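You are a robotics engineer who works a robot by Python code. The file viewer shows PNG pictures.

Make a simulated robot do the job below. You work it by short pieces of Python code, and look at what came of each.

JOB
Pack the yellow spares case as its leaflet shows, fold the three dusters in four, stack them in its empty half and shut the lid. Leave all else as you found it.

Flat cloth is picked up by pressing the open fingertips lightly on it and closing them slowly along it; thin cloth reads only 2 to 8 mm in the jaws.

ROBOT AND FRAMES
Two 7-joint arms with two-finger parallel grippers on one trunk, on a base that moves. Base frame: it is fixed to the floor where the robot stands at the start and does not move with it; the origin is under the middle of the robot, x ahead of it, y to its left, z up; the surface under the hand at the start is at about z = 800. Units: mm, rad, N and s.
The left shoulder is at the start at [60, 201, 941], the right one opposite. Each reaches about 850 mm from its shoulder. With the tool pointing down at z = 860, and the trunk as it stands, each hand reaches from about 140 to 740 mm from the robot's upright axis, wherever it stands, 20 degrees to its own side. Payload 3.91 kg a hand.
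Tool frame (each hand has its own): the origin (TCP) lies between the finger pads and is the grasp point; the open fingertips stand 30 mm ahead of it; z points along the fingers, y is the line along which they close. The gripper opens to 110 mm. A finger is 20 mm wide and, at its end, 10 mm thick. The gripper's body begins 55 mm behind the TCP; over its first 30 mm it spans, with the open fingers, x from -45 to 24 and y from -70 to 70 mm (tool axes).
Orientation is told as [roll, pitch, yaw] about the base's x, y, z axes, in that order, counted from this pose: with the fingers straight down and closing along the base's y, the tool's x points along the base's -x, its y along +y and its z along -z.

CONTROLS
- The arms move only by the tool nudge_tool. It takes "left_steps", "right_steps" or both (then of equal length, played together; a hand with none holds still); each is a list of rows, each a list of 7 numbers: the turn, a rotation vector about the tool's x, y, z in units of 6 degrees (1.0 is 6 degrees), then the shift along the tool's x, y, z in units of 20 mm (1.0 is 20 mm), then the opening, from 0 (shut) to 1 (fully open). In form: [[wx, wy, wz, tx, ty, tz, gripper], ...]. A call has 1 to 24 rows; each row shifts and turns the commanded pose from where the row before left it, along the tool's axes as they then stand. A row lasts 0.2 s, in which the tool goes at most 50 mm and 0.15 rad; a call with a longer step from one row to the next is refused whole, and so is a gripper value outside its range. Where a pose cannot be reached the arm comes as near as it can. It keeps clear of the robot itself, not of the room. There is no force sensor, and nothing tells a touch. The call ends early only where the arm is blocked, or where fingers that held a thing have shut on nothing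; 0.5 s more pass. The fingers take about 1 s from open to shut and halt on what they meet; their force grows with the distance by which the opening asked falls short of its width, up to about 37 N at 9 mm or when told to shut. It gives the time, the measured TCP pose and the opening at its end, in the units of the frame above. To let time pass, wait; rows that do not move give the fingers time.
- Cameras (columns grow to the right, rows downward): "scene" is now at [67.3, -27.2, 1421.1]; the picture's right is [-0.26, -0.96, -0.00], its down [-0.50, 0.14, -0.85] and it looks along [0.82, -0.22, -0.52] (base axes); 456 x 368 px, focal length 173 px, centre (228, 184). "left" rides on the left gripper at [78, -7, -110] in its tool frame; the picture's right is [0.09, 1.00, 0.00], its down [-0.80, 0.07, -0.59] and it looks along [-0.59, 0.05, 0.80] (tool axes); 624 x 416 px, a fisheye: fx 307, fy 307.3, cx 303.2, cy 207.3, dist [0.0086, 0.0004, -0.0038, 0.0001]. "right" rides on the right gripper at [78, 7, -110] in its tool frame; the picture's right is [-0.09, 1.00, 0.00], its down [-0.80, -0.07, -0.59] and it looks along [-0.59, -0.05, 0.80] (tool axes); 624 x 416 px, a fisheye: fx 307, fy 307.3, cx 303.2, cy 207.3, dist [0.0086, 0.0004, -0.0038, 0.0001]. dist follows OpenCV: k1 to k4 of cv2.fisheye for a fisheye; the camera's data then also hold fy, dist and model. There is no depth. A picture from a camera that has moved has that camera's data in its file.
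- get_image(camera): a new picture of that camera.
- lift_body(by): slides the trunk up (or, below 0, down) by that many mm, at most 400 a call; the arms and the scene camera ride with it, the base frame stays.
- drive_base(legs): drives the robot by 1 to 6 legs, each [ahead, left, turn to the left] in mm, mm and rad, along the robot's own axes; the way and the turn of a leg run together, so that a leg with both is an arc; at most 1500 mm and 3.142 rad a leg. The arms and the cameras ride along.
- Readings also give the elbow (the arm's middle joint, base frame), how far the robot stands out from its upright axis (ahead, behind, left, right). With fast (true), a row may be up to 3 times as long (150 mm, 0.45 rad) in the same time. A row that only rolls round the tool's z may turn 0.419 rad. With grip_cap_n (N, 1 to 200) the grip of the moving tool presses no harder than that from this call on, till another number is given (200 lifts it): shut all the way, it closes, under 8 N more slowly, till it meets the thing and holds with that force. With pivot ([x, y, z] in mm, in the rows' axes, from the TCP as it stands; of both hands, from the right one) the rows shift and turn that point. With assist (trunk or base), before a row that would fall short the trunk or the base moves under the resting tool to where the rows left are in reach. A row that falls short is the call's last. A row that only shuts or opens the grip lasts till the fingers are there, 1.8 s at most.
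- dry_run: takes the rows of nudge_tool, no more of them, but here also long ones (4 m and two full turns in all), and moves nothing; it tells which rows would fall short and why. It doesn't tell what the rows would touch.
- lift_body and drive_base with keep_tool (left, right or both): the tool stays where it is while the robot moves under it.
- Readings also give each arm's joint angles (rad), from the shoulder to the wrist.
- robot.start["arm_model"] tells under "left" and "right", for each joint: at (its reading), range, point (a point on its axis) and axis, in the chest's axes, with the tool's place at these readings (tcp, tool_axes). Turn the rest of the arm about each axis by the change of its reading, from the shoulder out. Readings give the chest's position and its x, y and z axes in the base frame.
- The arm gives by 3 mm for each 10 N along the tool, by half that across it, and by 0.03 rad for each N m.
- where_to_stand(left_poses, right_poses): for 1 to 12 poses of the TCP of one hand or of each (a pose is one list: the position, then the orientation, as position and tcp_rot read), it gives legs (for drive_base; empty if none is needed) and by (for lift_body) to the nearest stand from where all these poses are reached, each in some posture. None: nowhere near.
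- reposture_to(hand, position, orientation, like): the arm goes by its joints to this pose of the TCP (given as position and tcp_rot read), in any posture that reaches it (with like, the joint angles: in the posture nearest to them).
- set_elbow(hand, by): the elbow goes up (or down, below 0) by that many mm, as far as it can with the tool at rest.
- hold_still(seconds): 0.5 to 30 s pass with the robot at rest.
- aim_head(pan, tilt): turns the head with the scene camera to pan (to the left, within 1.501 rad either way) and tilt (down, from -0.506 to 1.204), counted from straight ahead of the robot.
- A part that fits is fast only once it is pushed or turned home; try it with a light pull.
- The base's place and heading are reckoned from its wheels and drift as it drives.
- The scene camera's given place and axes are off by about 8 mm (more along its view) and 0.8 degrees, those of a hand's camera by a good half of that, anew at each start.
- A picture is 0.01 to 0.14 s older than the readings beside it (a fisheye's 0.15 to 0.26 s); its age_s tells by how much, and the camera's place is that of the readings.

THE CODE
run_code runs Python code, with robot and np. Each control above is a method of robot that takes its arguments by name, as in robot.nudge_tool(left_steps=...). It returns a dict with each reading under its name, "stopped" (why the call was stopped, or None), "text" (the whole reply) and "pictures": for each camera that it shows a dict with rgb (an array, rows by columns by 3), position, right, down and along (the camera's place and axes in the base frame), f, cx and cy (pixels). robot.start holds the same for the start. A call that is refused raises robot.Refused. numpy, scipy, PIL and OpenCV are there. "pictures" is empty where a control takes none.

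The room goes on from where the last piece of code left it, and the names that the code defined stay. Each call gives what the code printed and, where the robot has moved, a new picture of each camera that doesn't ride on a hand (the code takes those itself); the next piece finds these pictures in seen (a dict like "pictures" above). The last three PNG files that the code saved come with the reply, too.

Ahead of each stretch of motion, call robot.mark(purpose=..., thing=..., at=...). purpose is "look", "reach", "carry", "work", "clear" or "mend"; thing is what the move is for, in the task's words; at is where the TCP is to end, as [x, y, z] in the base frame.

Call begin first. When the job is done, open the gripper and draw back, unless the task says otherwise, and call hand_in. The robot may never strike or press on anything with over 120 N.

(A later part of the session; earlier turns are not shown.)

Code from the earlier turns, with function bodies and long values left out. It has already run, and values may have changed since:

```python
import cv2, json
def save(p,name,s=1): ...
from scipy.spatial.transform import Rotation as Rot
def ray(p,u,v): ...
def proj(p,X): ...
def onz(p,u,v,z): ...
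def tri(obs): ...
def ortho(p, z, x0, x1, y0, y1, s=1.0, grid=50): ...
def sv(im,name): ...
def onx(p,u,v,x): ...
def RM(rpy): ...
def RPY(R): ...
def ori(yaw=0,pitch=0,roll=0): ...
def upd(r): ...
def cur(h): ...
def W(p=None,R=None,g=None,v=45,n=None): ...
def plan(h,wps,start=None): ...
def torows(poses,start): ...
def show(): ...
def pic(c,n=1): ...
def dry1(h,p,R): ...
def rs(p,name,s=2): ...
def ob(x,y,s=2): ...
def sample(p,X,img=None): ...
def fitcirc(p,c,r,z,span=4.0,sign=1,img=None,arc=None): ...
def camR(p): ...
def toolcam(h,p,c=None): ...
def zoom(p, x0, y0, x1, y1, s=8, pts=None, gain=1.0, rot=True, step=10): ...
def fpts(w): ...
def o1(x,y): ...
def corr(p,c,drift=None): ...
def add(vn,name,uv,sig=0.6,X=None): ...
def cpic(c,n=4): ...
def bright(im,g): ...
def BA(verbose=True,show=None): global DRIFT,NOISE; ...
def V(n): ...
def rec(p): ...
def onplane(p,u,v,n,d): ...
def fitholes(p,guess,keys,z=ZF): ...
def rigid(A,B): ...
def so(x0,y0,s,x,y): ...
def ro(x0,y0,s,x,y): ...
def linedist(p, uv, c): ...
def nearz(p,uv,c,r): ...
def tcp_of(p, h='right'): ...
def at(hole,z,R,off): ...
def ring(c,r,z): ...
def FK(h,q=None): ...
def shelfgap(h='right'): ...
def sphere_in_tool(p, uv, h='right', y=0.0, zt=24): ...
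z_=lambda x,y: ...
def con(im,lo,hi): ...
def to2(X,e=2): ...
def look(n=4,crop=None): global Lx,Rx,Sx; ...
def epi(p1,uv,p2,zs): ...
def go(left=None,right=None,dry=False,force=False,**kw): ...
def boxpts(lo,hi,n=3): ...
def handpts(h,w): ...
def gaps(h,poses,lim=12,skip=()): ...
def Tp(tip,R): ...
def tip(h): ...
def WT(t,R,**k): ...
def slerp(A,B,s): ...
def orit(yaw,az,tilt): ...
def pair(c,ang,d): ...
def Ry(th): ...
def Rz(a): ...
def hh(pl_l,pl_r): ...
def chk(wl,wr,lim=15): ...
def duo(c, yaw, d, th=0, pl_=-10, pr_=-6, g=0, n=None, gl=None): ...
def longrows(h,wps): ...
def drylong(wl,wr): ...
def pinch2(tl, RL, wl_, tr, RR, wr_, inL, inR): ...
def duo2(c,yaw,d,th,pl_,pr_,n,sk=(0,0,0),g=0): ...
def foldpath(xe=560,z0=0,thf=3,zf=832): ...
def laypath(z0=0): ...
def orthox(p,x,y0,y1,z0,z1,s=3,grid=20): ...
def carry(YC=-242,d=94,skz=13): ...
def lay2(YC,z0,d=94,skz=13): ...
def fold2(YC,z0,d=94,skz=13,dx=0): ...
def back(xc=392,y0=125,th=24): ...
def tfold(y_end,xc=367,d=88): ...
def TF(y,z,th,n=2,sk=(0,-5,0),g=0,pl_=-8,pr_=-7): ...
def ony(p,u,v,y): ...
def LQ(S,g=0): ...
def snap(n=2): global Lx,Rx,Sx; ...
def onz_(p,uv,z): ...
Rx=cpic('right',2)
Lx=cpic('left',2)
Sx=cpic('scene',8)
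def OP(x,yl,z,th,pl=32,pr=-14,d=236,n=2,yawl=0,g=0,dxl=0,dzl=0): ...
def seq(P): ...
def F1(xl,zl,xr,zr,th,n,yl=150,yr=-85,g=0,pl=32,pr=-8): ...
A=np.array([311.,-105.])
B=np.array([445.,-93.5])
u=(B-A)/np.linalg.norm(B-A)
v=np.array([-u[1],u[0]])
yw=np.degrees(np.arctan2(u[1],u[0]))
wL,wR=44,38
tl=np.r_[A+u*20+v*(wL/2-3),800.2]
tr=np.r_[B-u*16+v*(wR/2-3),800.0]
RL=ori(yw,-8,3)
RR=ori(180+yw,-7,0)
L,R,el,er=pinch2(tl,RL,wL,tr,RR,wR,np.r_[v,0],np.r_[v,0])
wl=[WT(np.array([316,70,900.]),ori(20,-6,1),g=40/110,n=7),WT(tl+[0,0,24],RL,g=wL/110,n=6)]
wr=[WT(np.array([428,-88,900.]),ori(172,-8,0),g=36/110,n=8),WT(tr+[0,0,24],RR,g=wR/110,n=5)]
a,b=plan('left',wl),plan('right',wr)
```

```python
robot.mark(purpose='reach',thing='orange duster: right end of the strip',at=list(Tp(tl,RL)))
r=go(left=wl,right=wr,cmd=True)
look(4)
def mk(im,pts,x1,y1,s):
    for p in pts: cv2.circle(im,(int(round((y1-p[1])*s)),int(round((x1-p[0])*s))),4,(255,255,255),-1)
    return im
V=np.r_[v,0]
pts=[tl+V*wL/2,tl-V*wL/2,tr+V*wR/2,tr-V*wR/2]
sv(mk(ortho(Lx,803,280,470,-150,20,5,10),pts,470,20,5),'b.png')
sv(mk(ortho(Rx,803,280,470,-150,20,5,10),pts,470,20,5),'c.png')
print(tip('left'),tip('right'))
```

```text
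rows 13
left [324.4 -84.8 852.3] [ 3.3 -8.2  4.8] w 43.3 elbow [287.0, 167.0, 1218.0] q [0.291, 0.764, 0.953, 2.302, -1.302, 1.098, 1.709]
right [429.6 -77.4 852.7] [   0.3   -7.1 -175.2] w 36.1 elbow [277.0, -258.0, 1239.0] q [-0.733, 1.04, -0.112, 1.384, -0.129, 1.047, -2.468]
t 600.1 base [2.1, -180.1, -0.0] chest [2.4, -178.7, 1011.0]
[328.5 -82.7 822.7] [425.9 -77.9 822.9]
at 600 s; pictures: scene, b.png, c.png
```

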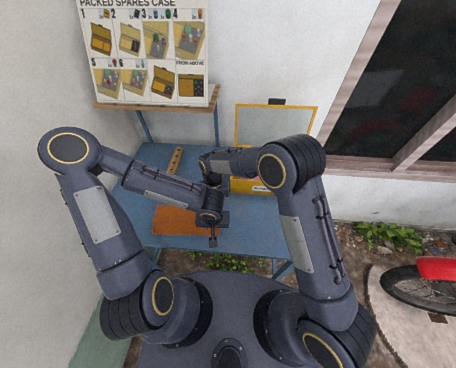

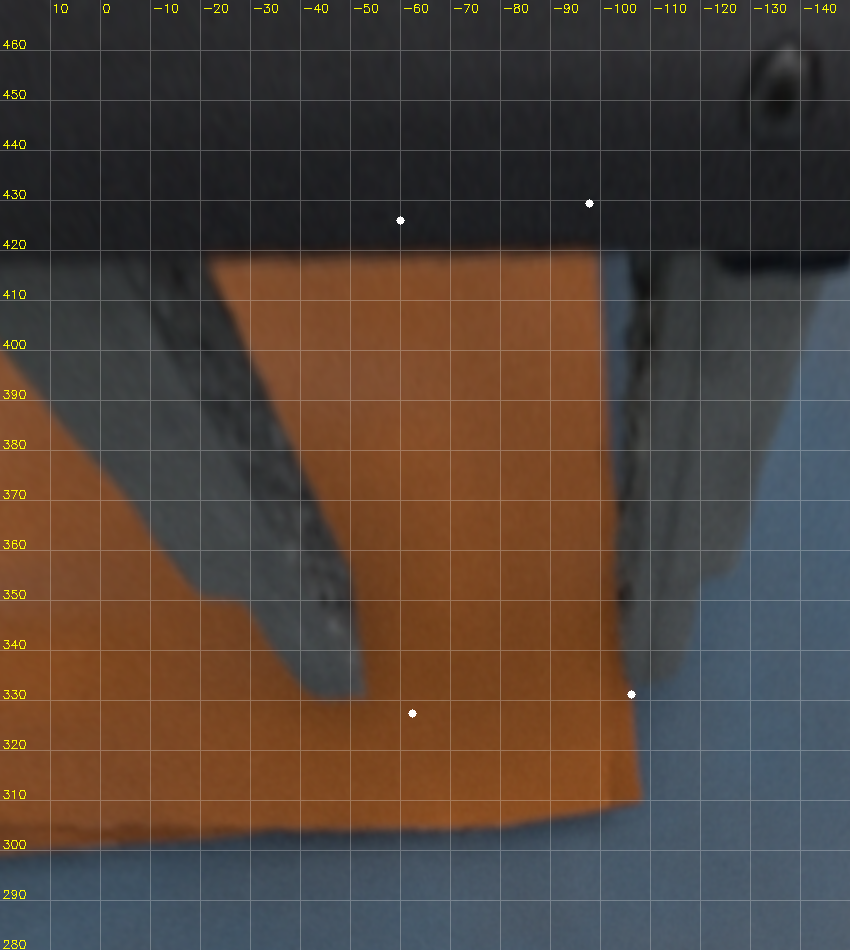

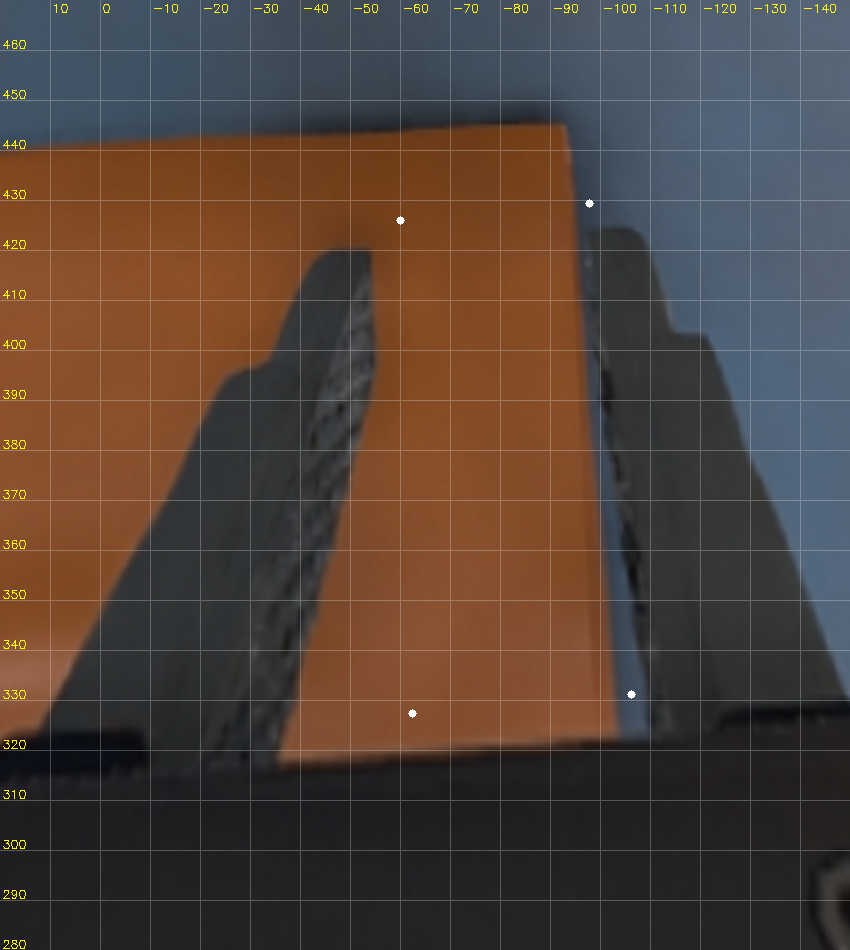

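```python
tl=tl-V*4.2; tr=tr-V*1.2
L,R,el,er=pinch2(tl,RL,wL,tr,RR,wR,V,V)
chk(L,R,40)
robot.mark(purpose='reach',thing='orange duster: pinch the right end',at=list(Tp(el,RL)))
r=go(left=L,right=R,cmd=True)
look(4)
sv(zoom(Lx,200,150,450,380,4,step=20,gain=1.4),'b.png')
sv(zoom(Rx,200,150,450,380,4,step=20,gain=1.4),'c.png')
print(tip('left'),tip('right'))
```

```text
n 13 13 L {} R {('cam', 'caseL'): (39.3, 3)} hands (31.0, 0)
rows 13
left [323.5 -72.6 832.9] [ 2.9 -8.4  4.5] w 9.9 elbow [289.0, 173.0, 1211.0] q [0.321, 0.784, 0.892, 2.335, -1.395, 1.044, 1.728]
right [428.7 -64.2 832.3] [   0.3   -6.8 -175.4] w 5.7 elbow [281.0, -242.0, 1225.0] q [-0.749, 1.103, -0.122, 1.353, -0.115, 1.014, -2.457]
t 602.8 base [2.1, -180.2, -0.0] chest [1.6, -179.2, 1011.4]
[327.8 -70.7 803.3] [425.2 -64.6 802.5]
at 603 s; pictures: scene, b.png, c.png
```

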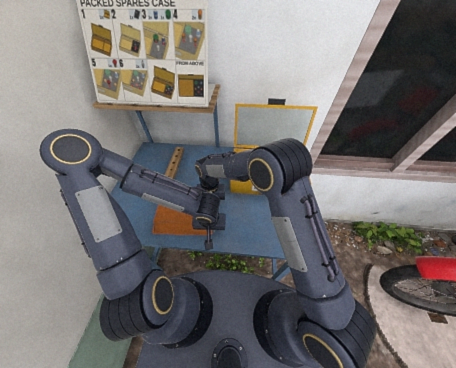

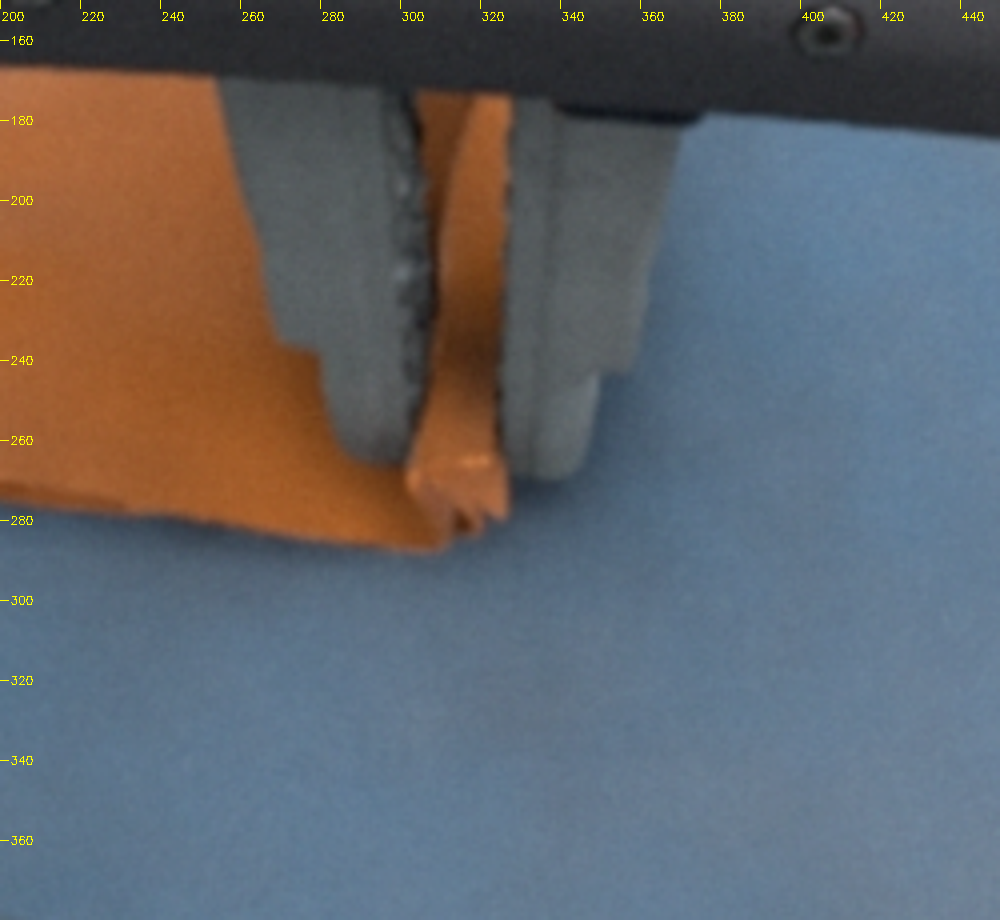

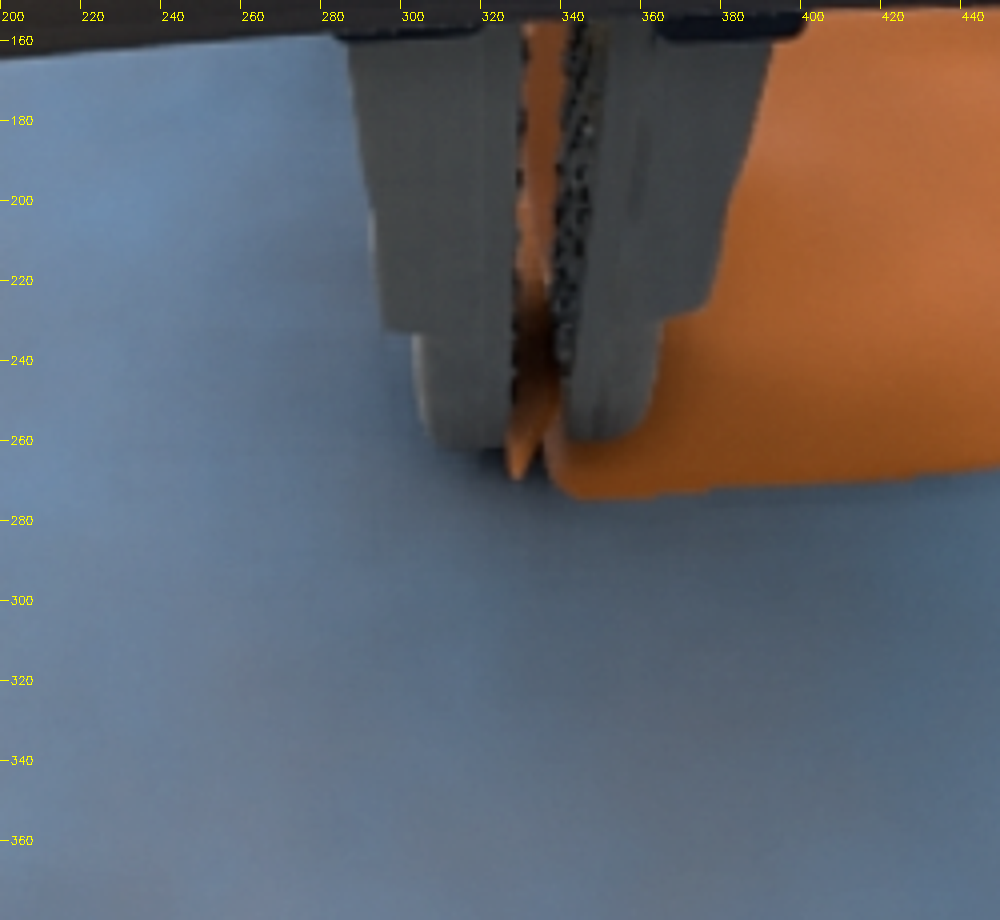

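```python
def S2(sl,zl,sr,zr,th,n,g=0,dyaw=0):
    ax=np.r_[u,0]
    Q=Rot.from_rotvec(ax*np.radians(th)).as_matrix()   # th>0: fingers toward +y
    Z=Rot.from_rotvec([0,0,np.radians(dyaw)]).as_matrix()
    a=el+V*sl; a[2]=zl; b=er+V*sr; b[2]=zr
    return WT(a,Z@Q@ori(yw,-8,0),g=g,n=n),WT(b,Z@Q@ori(180+yw,-7,0),g=g,n=n)
t=S2(0,800,0,800,10,1); print(t[0]['R'][:,2])
t=duo2([377,0,878],0,88,10,-8,-7,1); print(t[0]['R'][:,2])
P=[S2(-3,822,-3,822,3,2),S2(-20,856,-21,857,6,3),S2(-48,876,-50,880,6,3)]
wl,wr=seq(P); chk(wl,wr,40)
robot.mark(purpose='work',thing='orange duster: second fold',at=list(wl[-1]['p']))
r=go(left=wl,right=wr,cmd=True)
look(4)
sv(ortho(Sx,803,230,600,-170,230,2.6,20),'a.png')
sv(zoom(Lx,0,120,450,380,2,step=20,gain=1.2),'b.png')
sv(zoom(Rx,174,120,624,380,2,step=20,gain=1.2),'c.png')
print(tip('left'),tip('right'))
```

```text
[ 0.1  0.2 -1. ]
[ 0.1  0.2 -1. ]
n 8 8 L {} R {} hands (31.1, 0)
rows 8
left [ 327.3 -119.7  904.1] [ 6.  -8.2  3.9] w 8.7 elbow [283.0, 139.0, 1239.0] q [0.15, 0.719, 1.023, 2.175, -1.103, 1.243, 1.649]
right [ 433.1 -116.7  909.5] [  -5.8   -6.9 -174.2] w 5.3 elbow [260.0, -315.0, 1275.0] q [-0.654, 0.846, -0.091, 1.485, -0.087, 1.065, -2.585]
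t 604.9 base [2.1, -180.1, -0.0] chest [2.3, -179.0, 1011.9]
[ 331.3 -116.3  874.6] [ 429.2 -114.1  879.9]
at 605 s; pictures: scene, a.png, b.png, c.png
```

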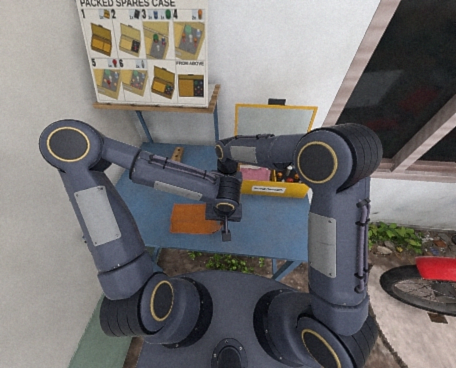

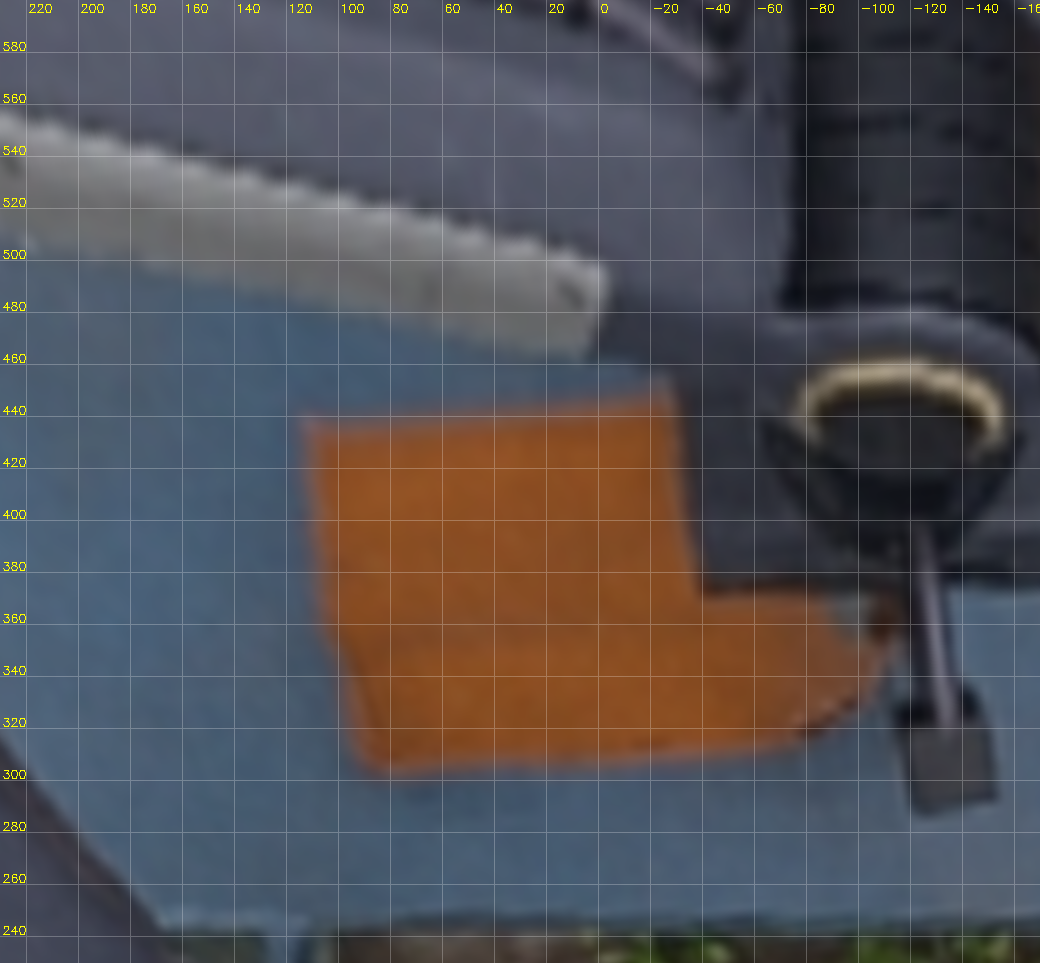

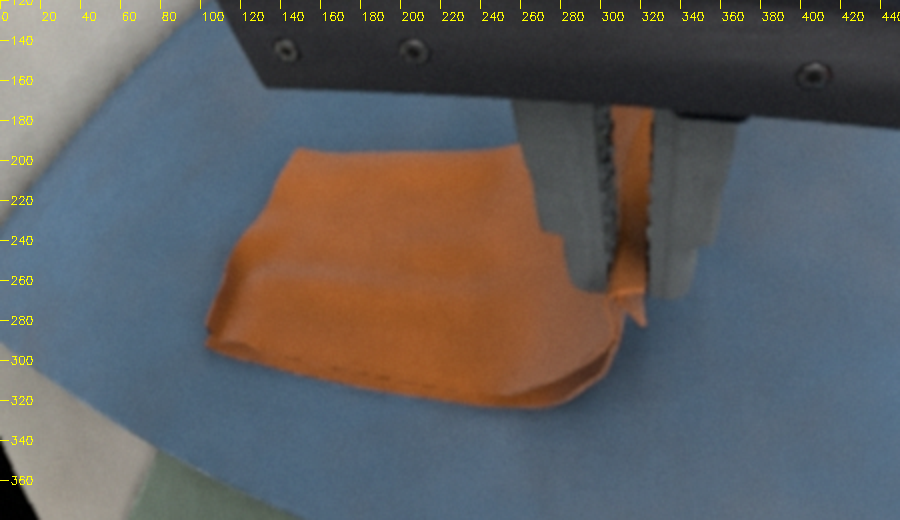

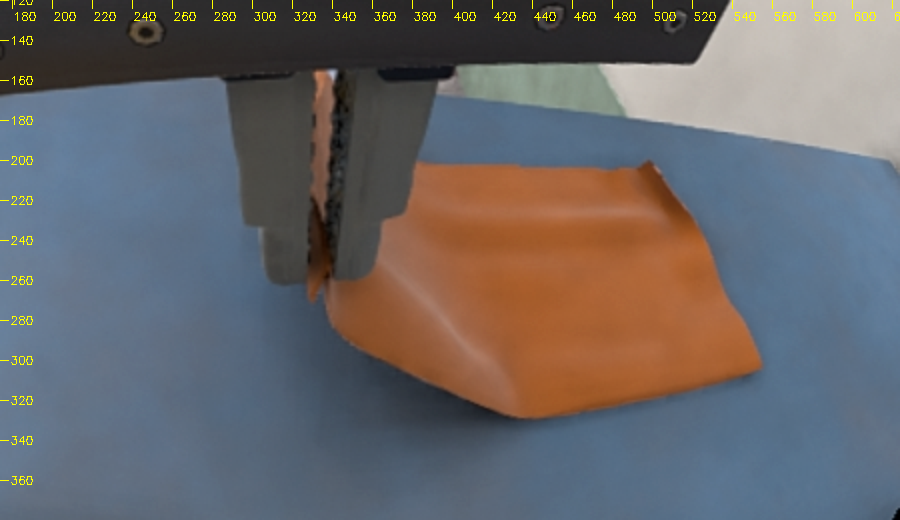

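```python
def onx(p,u_,v_,x):
    o,dd=ray(p,u_,v_); return o+dd*(x-o[0])/dd[0]
print('R far corner',onz(Rx,*o1(554,305),803),'liftoff',onz(Rx,*o1(433,328),803),'hem far',onz(Rx,*o1(499,200),803))
for x in(440,445): print(x,np.round([onx(Rx,*o1(a,b),x) for a,b in[(410,320),(380,307),(348,292),(338,278)]]))
print('L far corner',onz(Lx,*o1(103,294),802),'liftoff',onz(Lx,*o1(250,323),802),'fold far',onz(Lx,*o1(147,195),803))
for x in(311,315): print(x,np.round([onx(Lx,*o1(a,b),x) for a,b in[(280,322),(300,310),(309,292),(311,275)]]))
sv(ortho(Lx,803,280,470,-150,140,3.5,10),'b.png')
sv(ortho(Rx,803,280,470,-150,140,3.5,10),'c.png')
```

```text
R far corner [434.6 110.5 803. ] liftoff [445.1 -27.1 803. ] hem far [294.4  98.  803. ]
440 [[ 440.  -47.  808.]
 [ 440.  -76.  830.]
 [ 440. -100.  850.]
 [ 440. -108.  865.]]
445 [[ 445.  -52.  820.]
 [ 445.  -79.  841.]
 [ 445. -102.  859.]
 [ 445. -109.  873.]]
L far corner [304.9  91.9 802. ] liftoff [313.8 -62.1 802. ] fold far [438.  117.7 803. ]
311 [[ 311.  -90.  821.]
 [ 311. -107.  844.]
 [ 311. -115.  868.]
 [ 311. -118.  885.]]
315 [[ 315.  -87.  811.]
 [ 315. -105.  836.]
 [ 315. -113.  860.]
 [ 315. -116.  878.]]
at 605 s; pictures: b.png, c.png
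```

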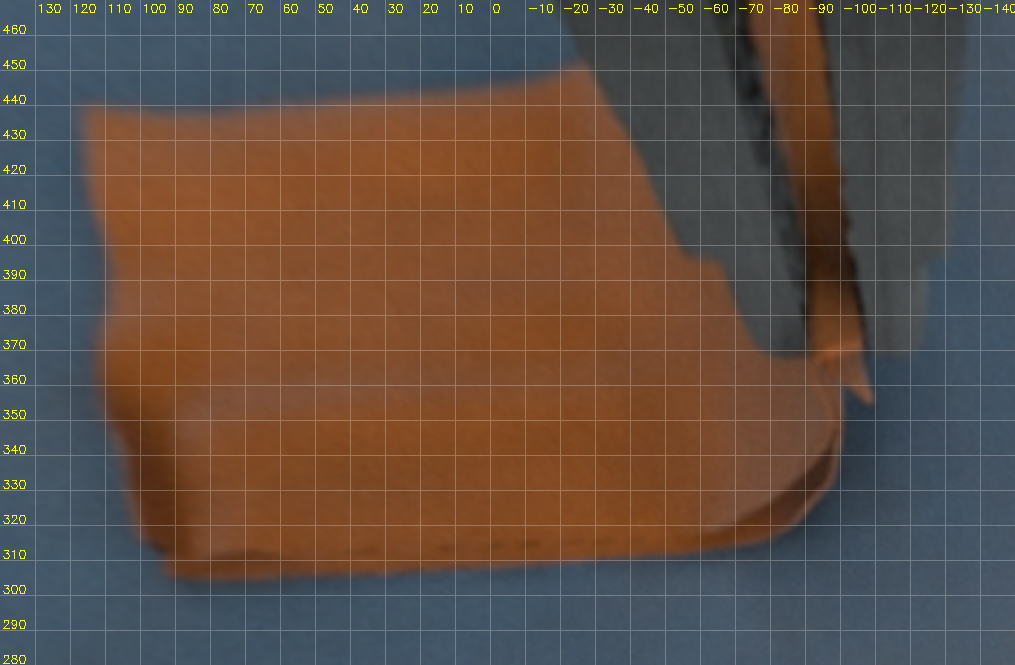

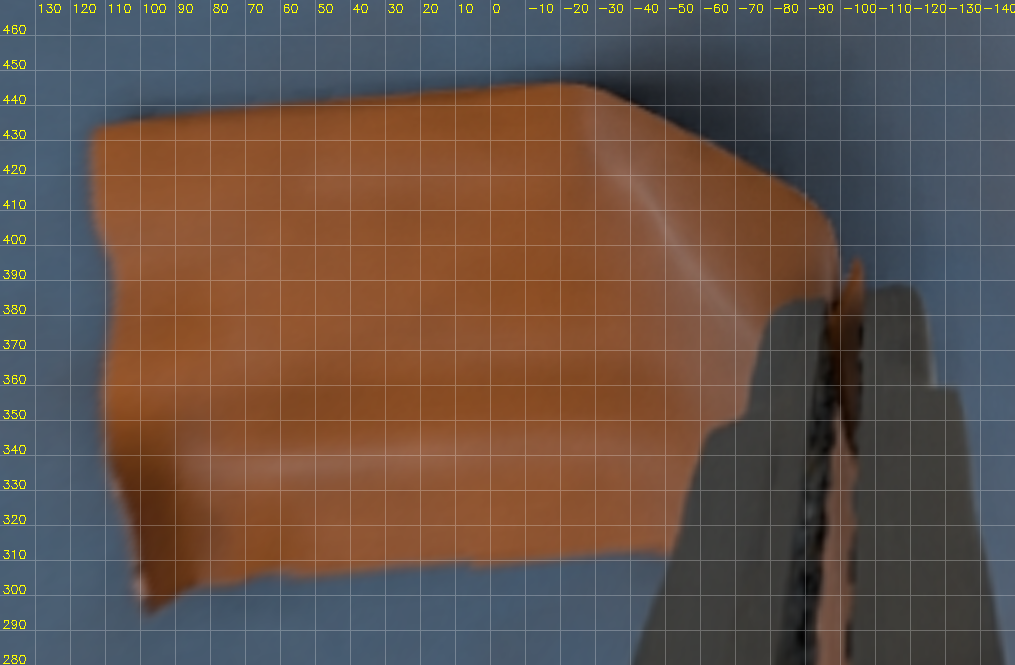

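```python
FL=np.array([324.,95.,0]); FR=np.array([420.,110.,0])   # far end on each hand's line
def S3(sl,zl,sr,zr,th,n,g=0,dyaw=0,sh=0):
    ax=np.r_[u,0]
    Q=Rot.from_rotvec(ax*np.radians(th)).as_matrix()
    Z=Rot.from_rotvec([0,0,np.radians(dyaw)]).as_matrix()
    dl=np.array([331.3,-117.6,0])-FL; dl/=np.linalg.norm(dl); dr=np.array([430.5,-114.5,0])-FR; dr/=np.linalg.norm(dr)
    a=FL+dl*(sl+sh); a[2]=zl; b=FR+dr*(sr+sh); b[2]=zr
    return WT(a,Z@Q@ori(yw,-8,0),g=g,n=n),WT(b,Z@Q@ori(180+yw,-7,0),g=g,n=n)
def foldP(sh=0,tm=-16):
    return [S3(186,890,193,893,4,2,sh=sh),S3(138,903,143,905,-2,3,sh=sh,dyaw=1),S3(93,892,98,894,-8,3,sh=sh,dyaw=2),S3(60,866,65,868,-12,3,sh=sh,dyaw=3),S3(43,839,48,839,tm+1,3,sh=sh,dyaw=3),S3(33,823,37,822,tm,2,sh=sh,dyaw=3)]
def relP(sh=0,tm=-16):
    g=18/110
    return [S3(33,823,37,822,tm,2,g=g,sh=sh,dyaw=3),S3(8,820,12,819,tm+5,3,g=g,sh=sh,dyaw=3),S3(-15,819,-11,818,tm+10,3,g=g,sh=sh,dyaw=3),S3(-18,850,-14,850,0,2,g=g,sh=sh,dyaw=3)]
for sh in(0,15,30):
    wl,wr=seq(foldP(sh)+relP(sh)); chk(wl,wr,30); print(sh,drylong(wl,wr))
```

```text
n 26 26 L {} R {} hands (29.6, 25)
0 right hand would fall short: row 9 (row 9: joint 4 at its end (1 is at the shoulder); short by 22.0 mm and 0.087 rad; no clear posture reaches the last pose from here; it does with the base 0.0 mm ahead and 100.0 to the left; it does with the tool turned by [0.524, 0.07, -0.07] rad about the base axes; with assist the robot looks for a place from which the rows are in reach)
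n 26 26 L {} R {} hands (29.8, 24)
15 every row is in reach
n 26 26 L {} R {} hands (30.0, 25)
30 every row is in reach
at 605 s; pictures: scene
```

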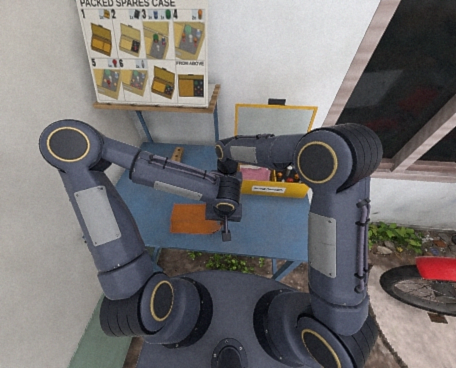

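```python
SH=25
P=[S3(212.7,876,224.7,880,6,2,sh=SH)]+foldP(SH)
wl,wr=seq(P); chk(wl,wr,30)
robot.mark(purpose='work',thing='orange duster: second fold',at=list(wl[-1]['p']))
r=go(left=wl,right=wr,cmd=True)
look(4)
sv(ortho(Sx,806,230,600,-170,230,2.6,20),'a.png')
sv(ortho(Lx,806,280,470,-100,140,4,10),'b.png')
sv(ortho(Rx,806,280,470,-100,140,4,10),'c.png')
print(tip('left'),tip('right'))
```

```text
n 18 18 L {} R {} hands (30.6, 17)
rows 18
left [320.   46.4 850.2] [-15.7  -8.1   9.8] w 8.7 elbow [103.0, 295.0, 1205.0] q [1.37, 0.614, 1.339, 2.409, -1.185, 0.733, 0.972]
right [423.5  57.6 850.5] [  16.2   -6.8 -174. ] w 5.3 elbow [259.0, -131.0, 1117.0] q [-0.941, 1.532, -0.133, 0.545, -0.183, 1.632, -2.314]
t 609.0 base [2.1, -180.1, -0.0] chest [1.9, -177.5, 1010.9]
[325.4  39.1 821.6] [421.   48.9 821.9]
at 609 s; pictures: scene, a.png, b.png, c.png
```

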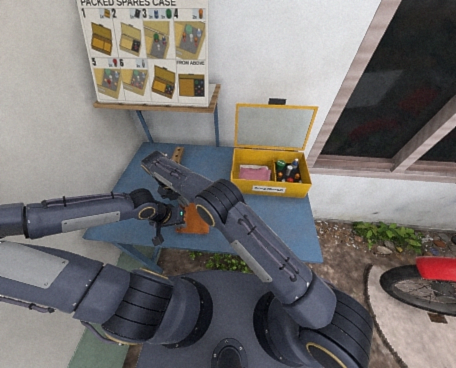

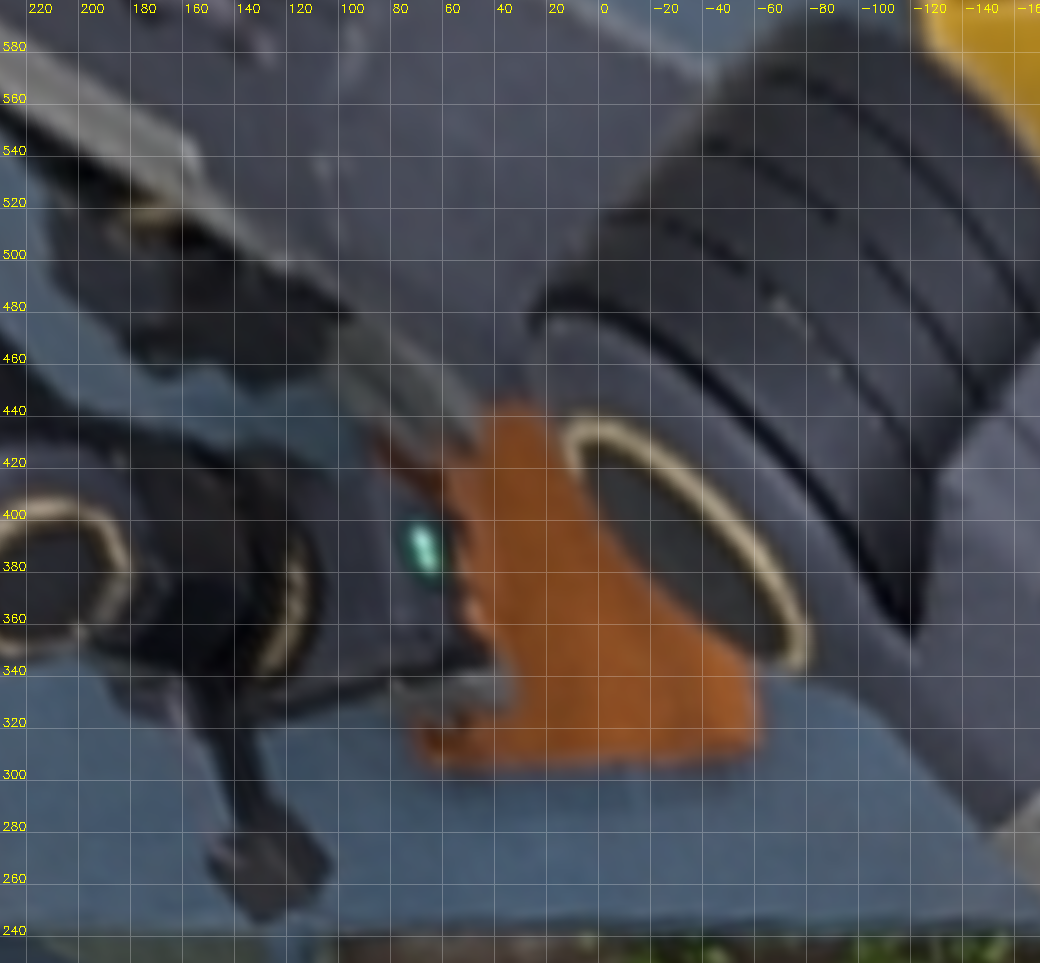

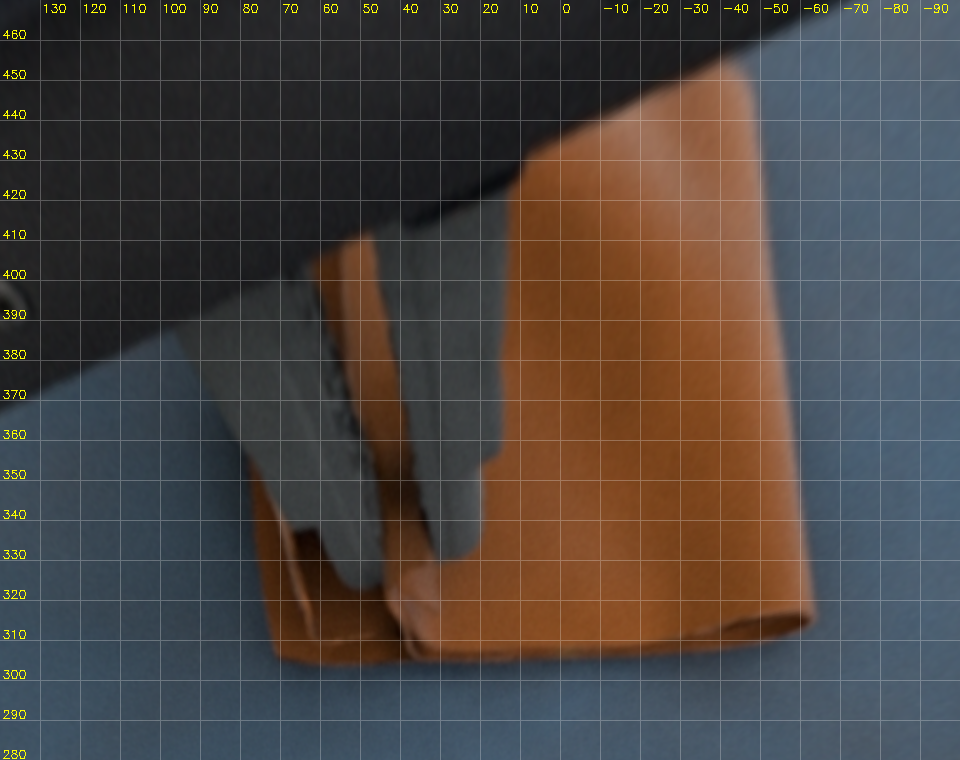

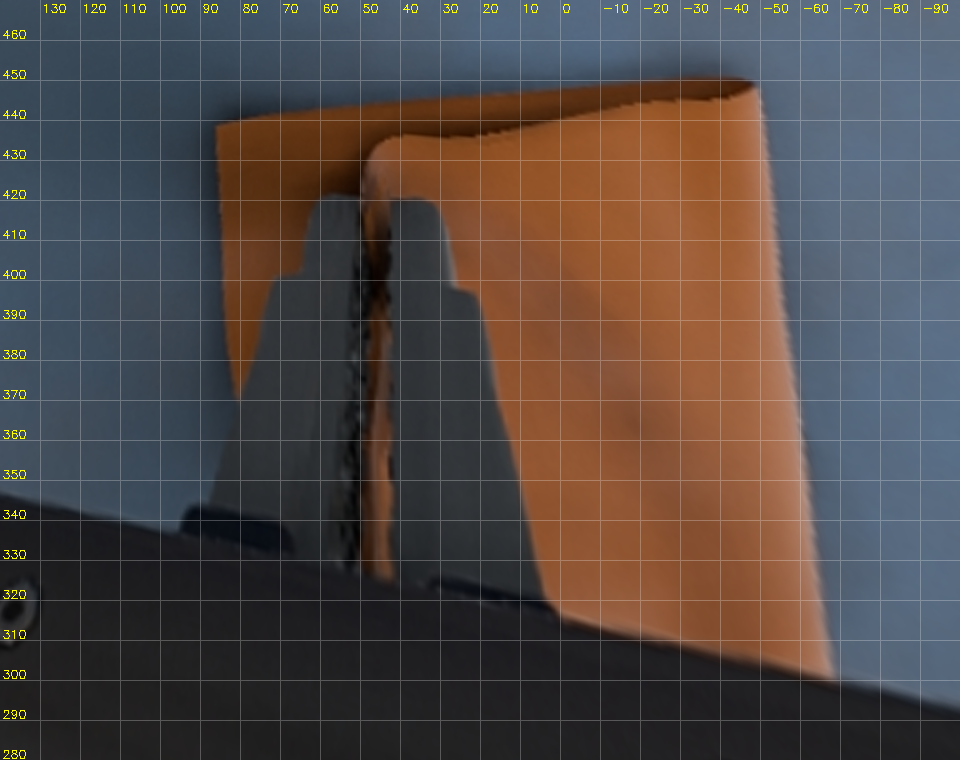

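```python
g=18/110
P=[S3(33,823,37,822,-16,2,g=g,sh=SH,dyaw=3),S3(33,823,37,822,-16,1,g=g,sh=SH,dyaw=3),S3(8,820,12,819,-11,3,g=g,sh=SH,dyaw=3),S3(-18,819,-14,818,-6,3,g=g,sh=SH,dyaw=3),S3(-20,845,-16,845,-2,2,g=g,sh=SH,dyaw=3),S3(15,885,19,885,0,2,g=30/110,sh=SH,dyaw=3)]
wl,wr=seq(P); chk(wl,wr,30)
robot.mark(purpose='work',thing='orange duster: let go and stroke the end flat',at=list(wl[-2]['p']))
r=go(left=wl,right=wr,cmd=True)
look(4)
sv(ortho(Lx,808,280,470,-100,140,4,10),'b.png')
sv(ortho(Rx,808,280,470,-100,140,4,10),'c.png')
sv(np.hstack([zoom(Lx,200,150,500,380,3,step=20,gain=1.3),zoom(Rx,150,150,450,380,3,step=20,gain=1.3)]),'a.png')
print(tip('left'),tip('right'))
```

```text
n 13 13 L {} R {} hands (29.9, 0)
rows 13
left [320.4  56.1 913.2] [ 0.1 -8.1  7.6] w 29.6 elbow [93.0, 236.0, 1271.0] q [1.316, 0.353, 1.531, 2.346, -0.962, 0.97, 0.962]
right [423.   68.2 914.1] [   0.2   -6.9 -172. ] w 30.4 elbow [265.0, -175.0, 1183.0] q [-0.892, 1.302, -0.035, 0.756, -0.106, 1.449, -2.358]
t 612.4 base [2.1, -180.1, -0.0] chest [1.9, -177.8, 1011.7]
[324.6  56.7 883.5] [419.5  67.6 884.3]
at 612 s; pictures: scene, b.png, c.png, a.png
```

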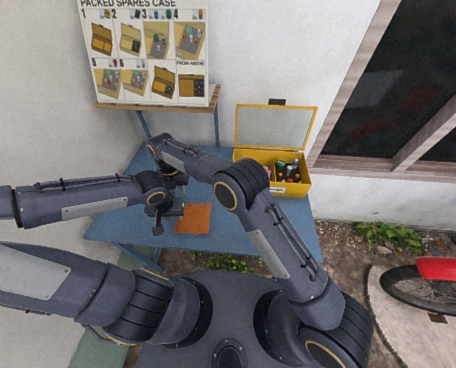

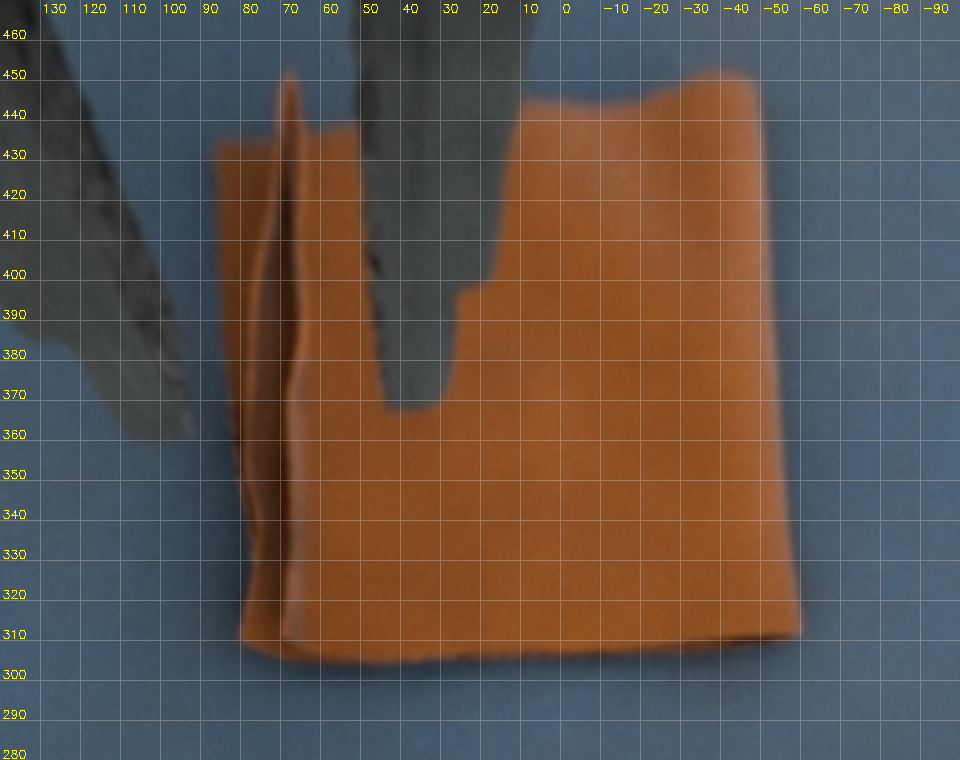

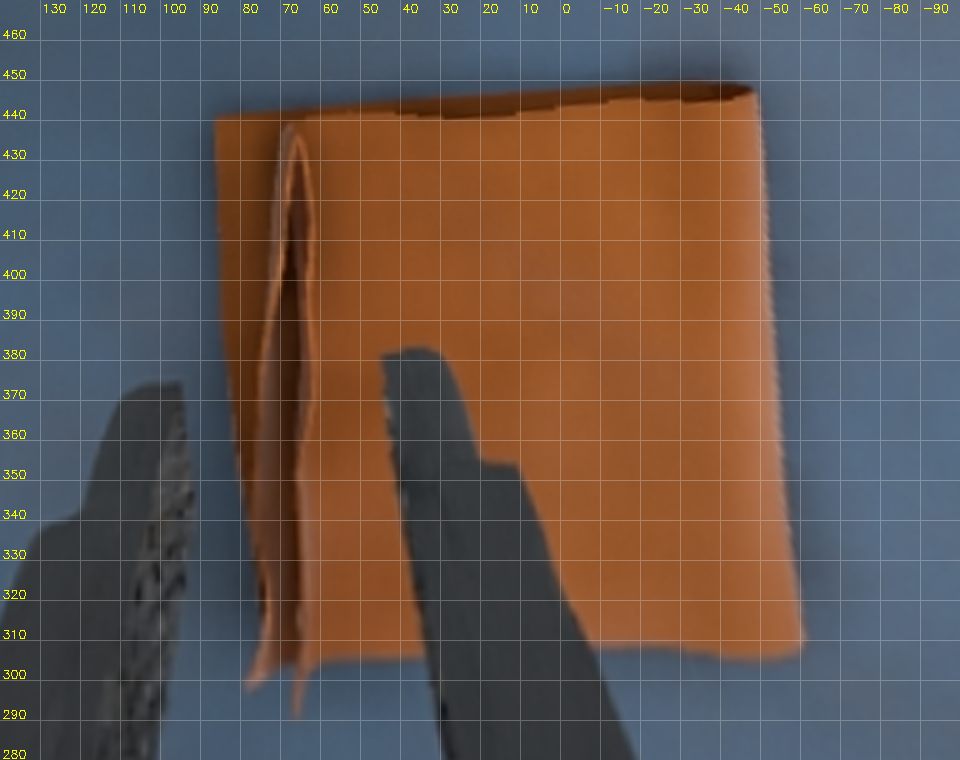

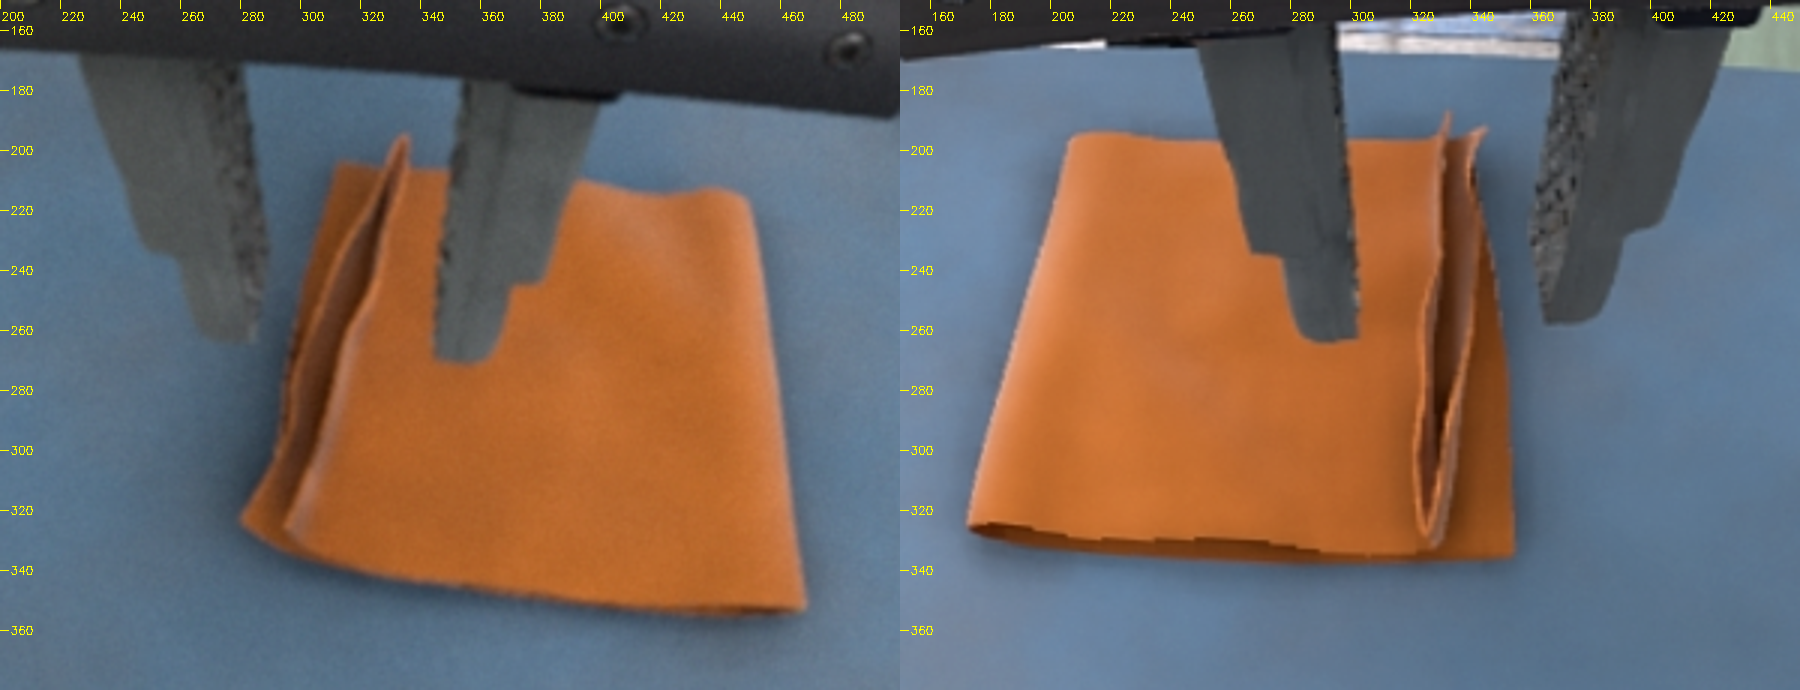

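```python
def S4(yl,yr,z,th,n,g=0,xl=328,xr=420):
    Q=Rot.from_rotvec(np.r_[u,0]*np.radians(th)).as_matrix()
    return WT(np.array([xl,yl,z]),Q@ori(5,-8,0),g=g,n=n),WT(np.array([xr,yr,z]),Q@ori(185,-7,0),g=g,n=n)
g=6/110
P=[S4(40,44,840,0,3,g),S4(42,46,814,0,2,g),S4(64,69,811,0,3,g),S4(71,77,806.5,0,2,g),S4(71,77,806.5,0,3,g),S4(72,78,830,0,2,g),S4(20,25,862,0,3,24/110)]
wl,wr=seq(P); chk(wl,wr,30)
robot.mark(purpose='work',thing='orange duster: press the cuff flat',at=list(wl[4]['p']))
r=go(left=wl,right=wr,cmd=True)
look(4)
sv(ortho(Lx,808,280,470,-100,140,4,10),'b.png')
sv(ortho(Rx,808,280,470,-100,140,4,10),'c.png')
sv(np.hstack([zoom(Lx,150,150,450,380,3,step=20,gain=1.3),zoom(Rx,190,150,490,380,3,step=20,gain=1.3)]),'a.png')
print(tip('left'),tip('right'))
```

```text
n 18 18 L {} R {} hands (25.2, 7)
rows 18
left [323.3  21.3 890.2] [ 0.4 -8.3  4.8] w 23.6 elbow [145.0, 236.0, 1260.0] q [0.96, 0.435, 1.269, 2.374, -1.094, 0.951, 1.155]
right [421.4  26.3 890.8] [   0.    -6.8 -175.2] w 23.9 elbow [267.0, -203.0, 1210.0] q [-0.852, 1.194, -0.056, 1.019, -0.106, 1.276, -2.34]
t 616.3 base [2.1, -180.1, -0.0] chest [2.0, -178.3, 1011.7]
[327.6  21.9 860.5] [417.9  26.  861. ]
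at 616 s; pictures: scene, b.png, c.png, a.png
```

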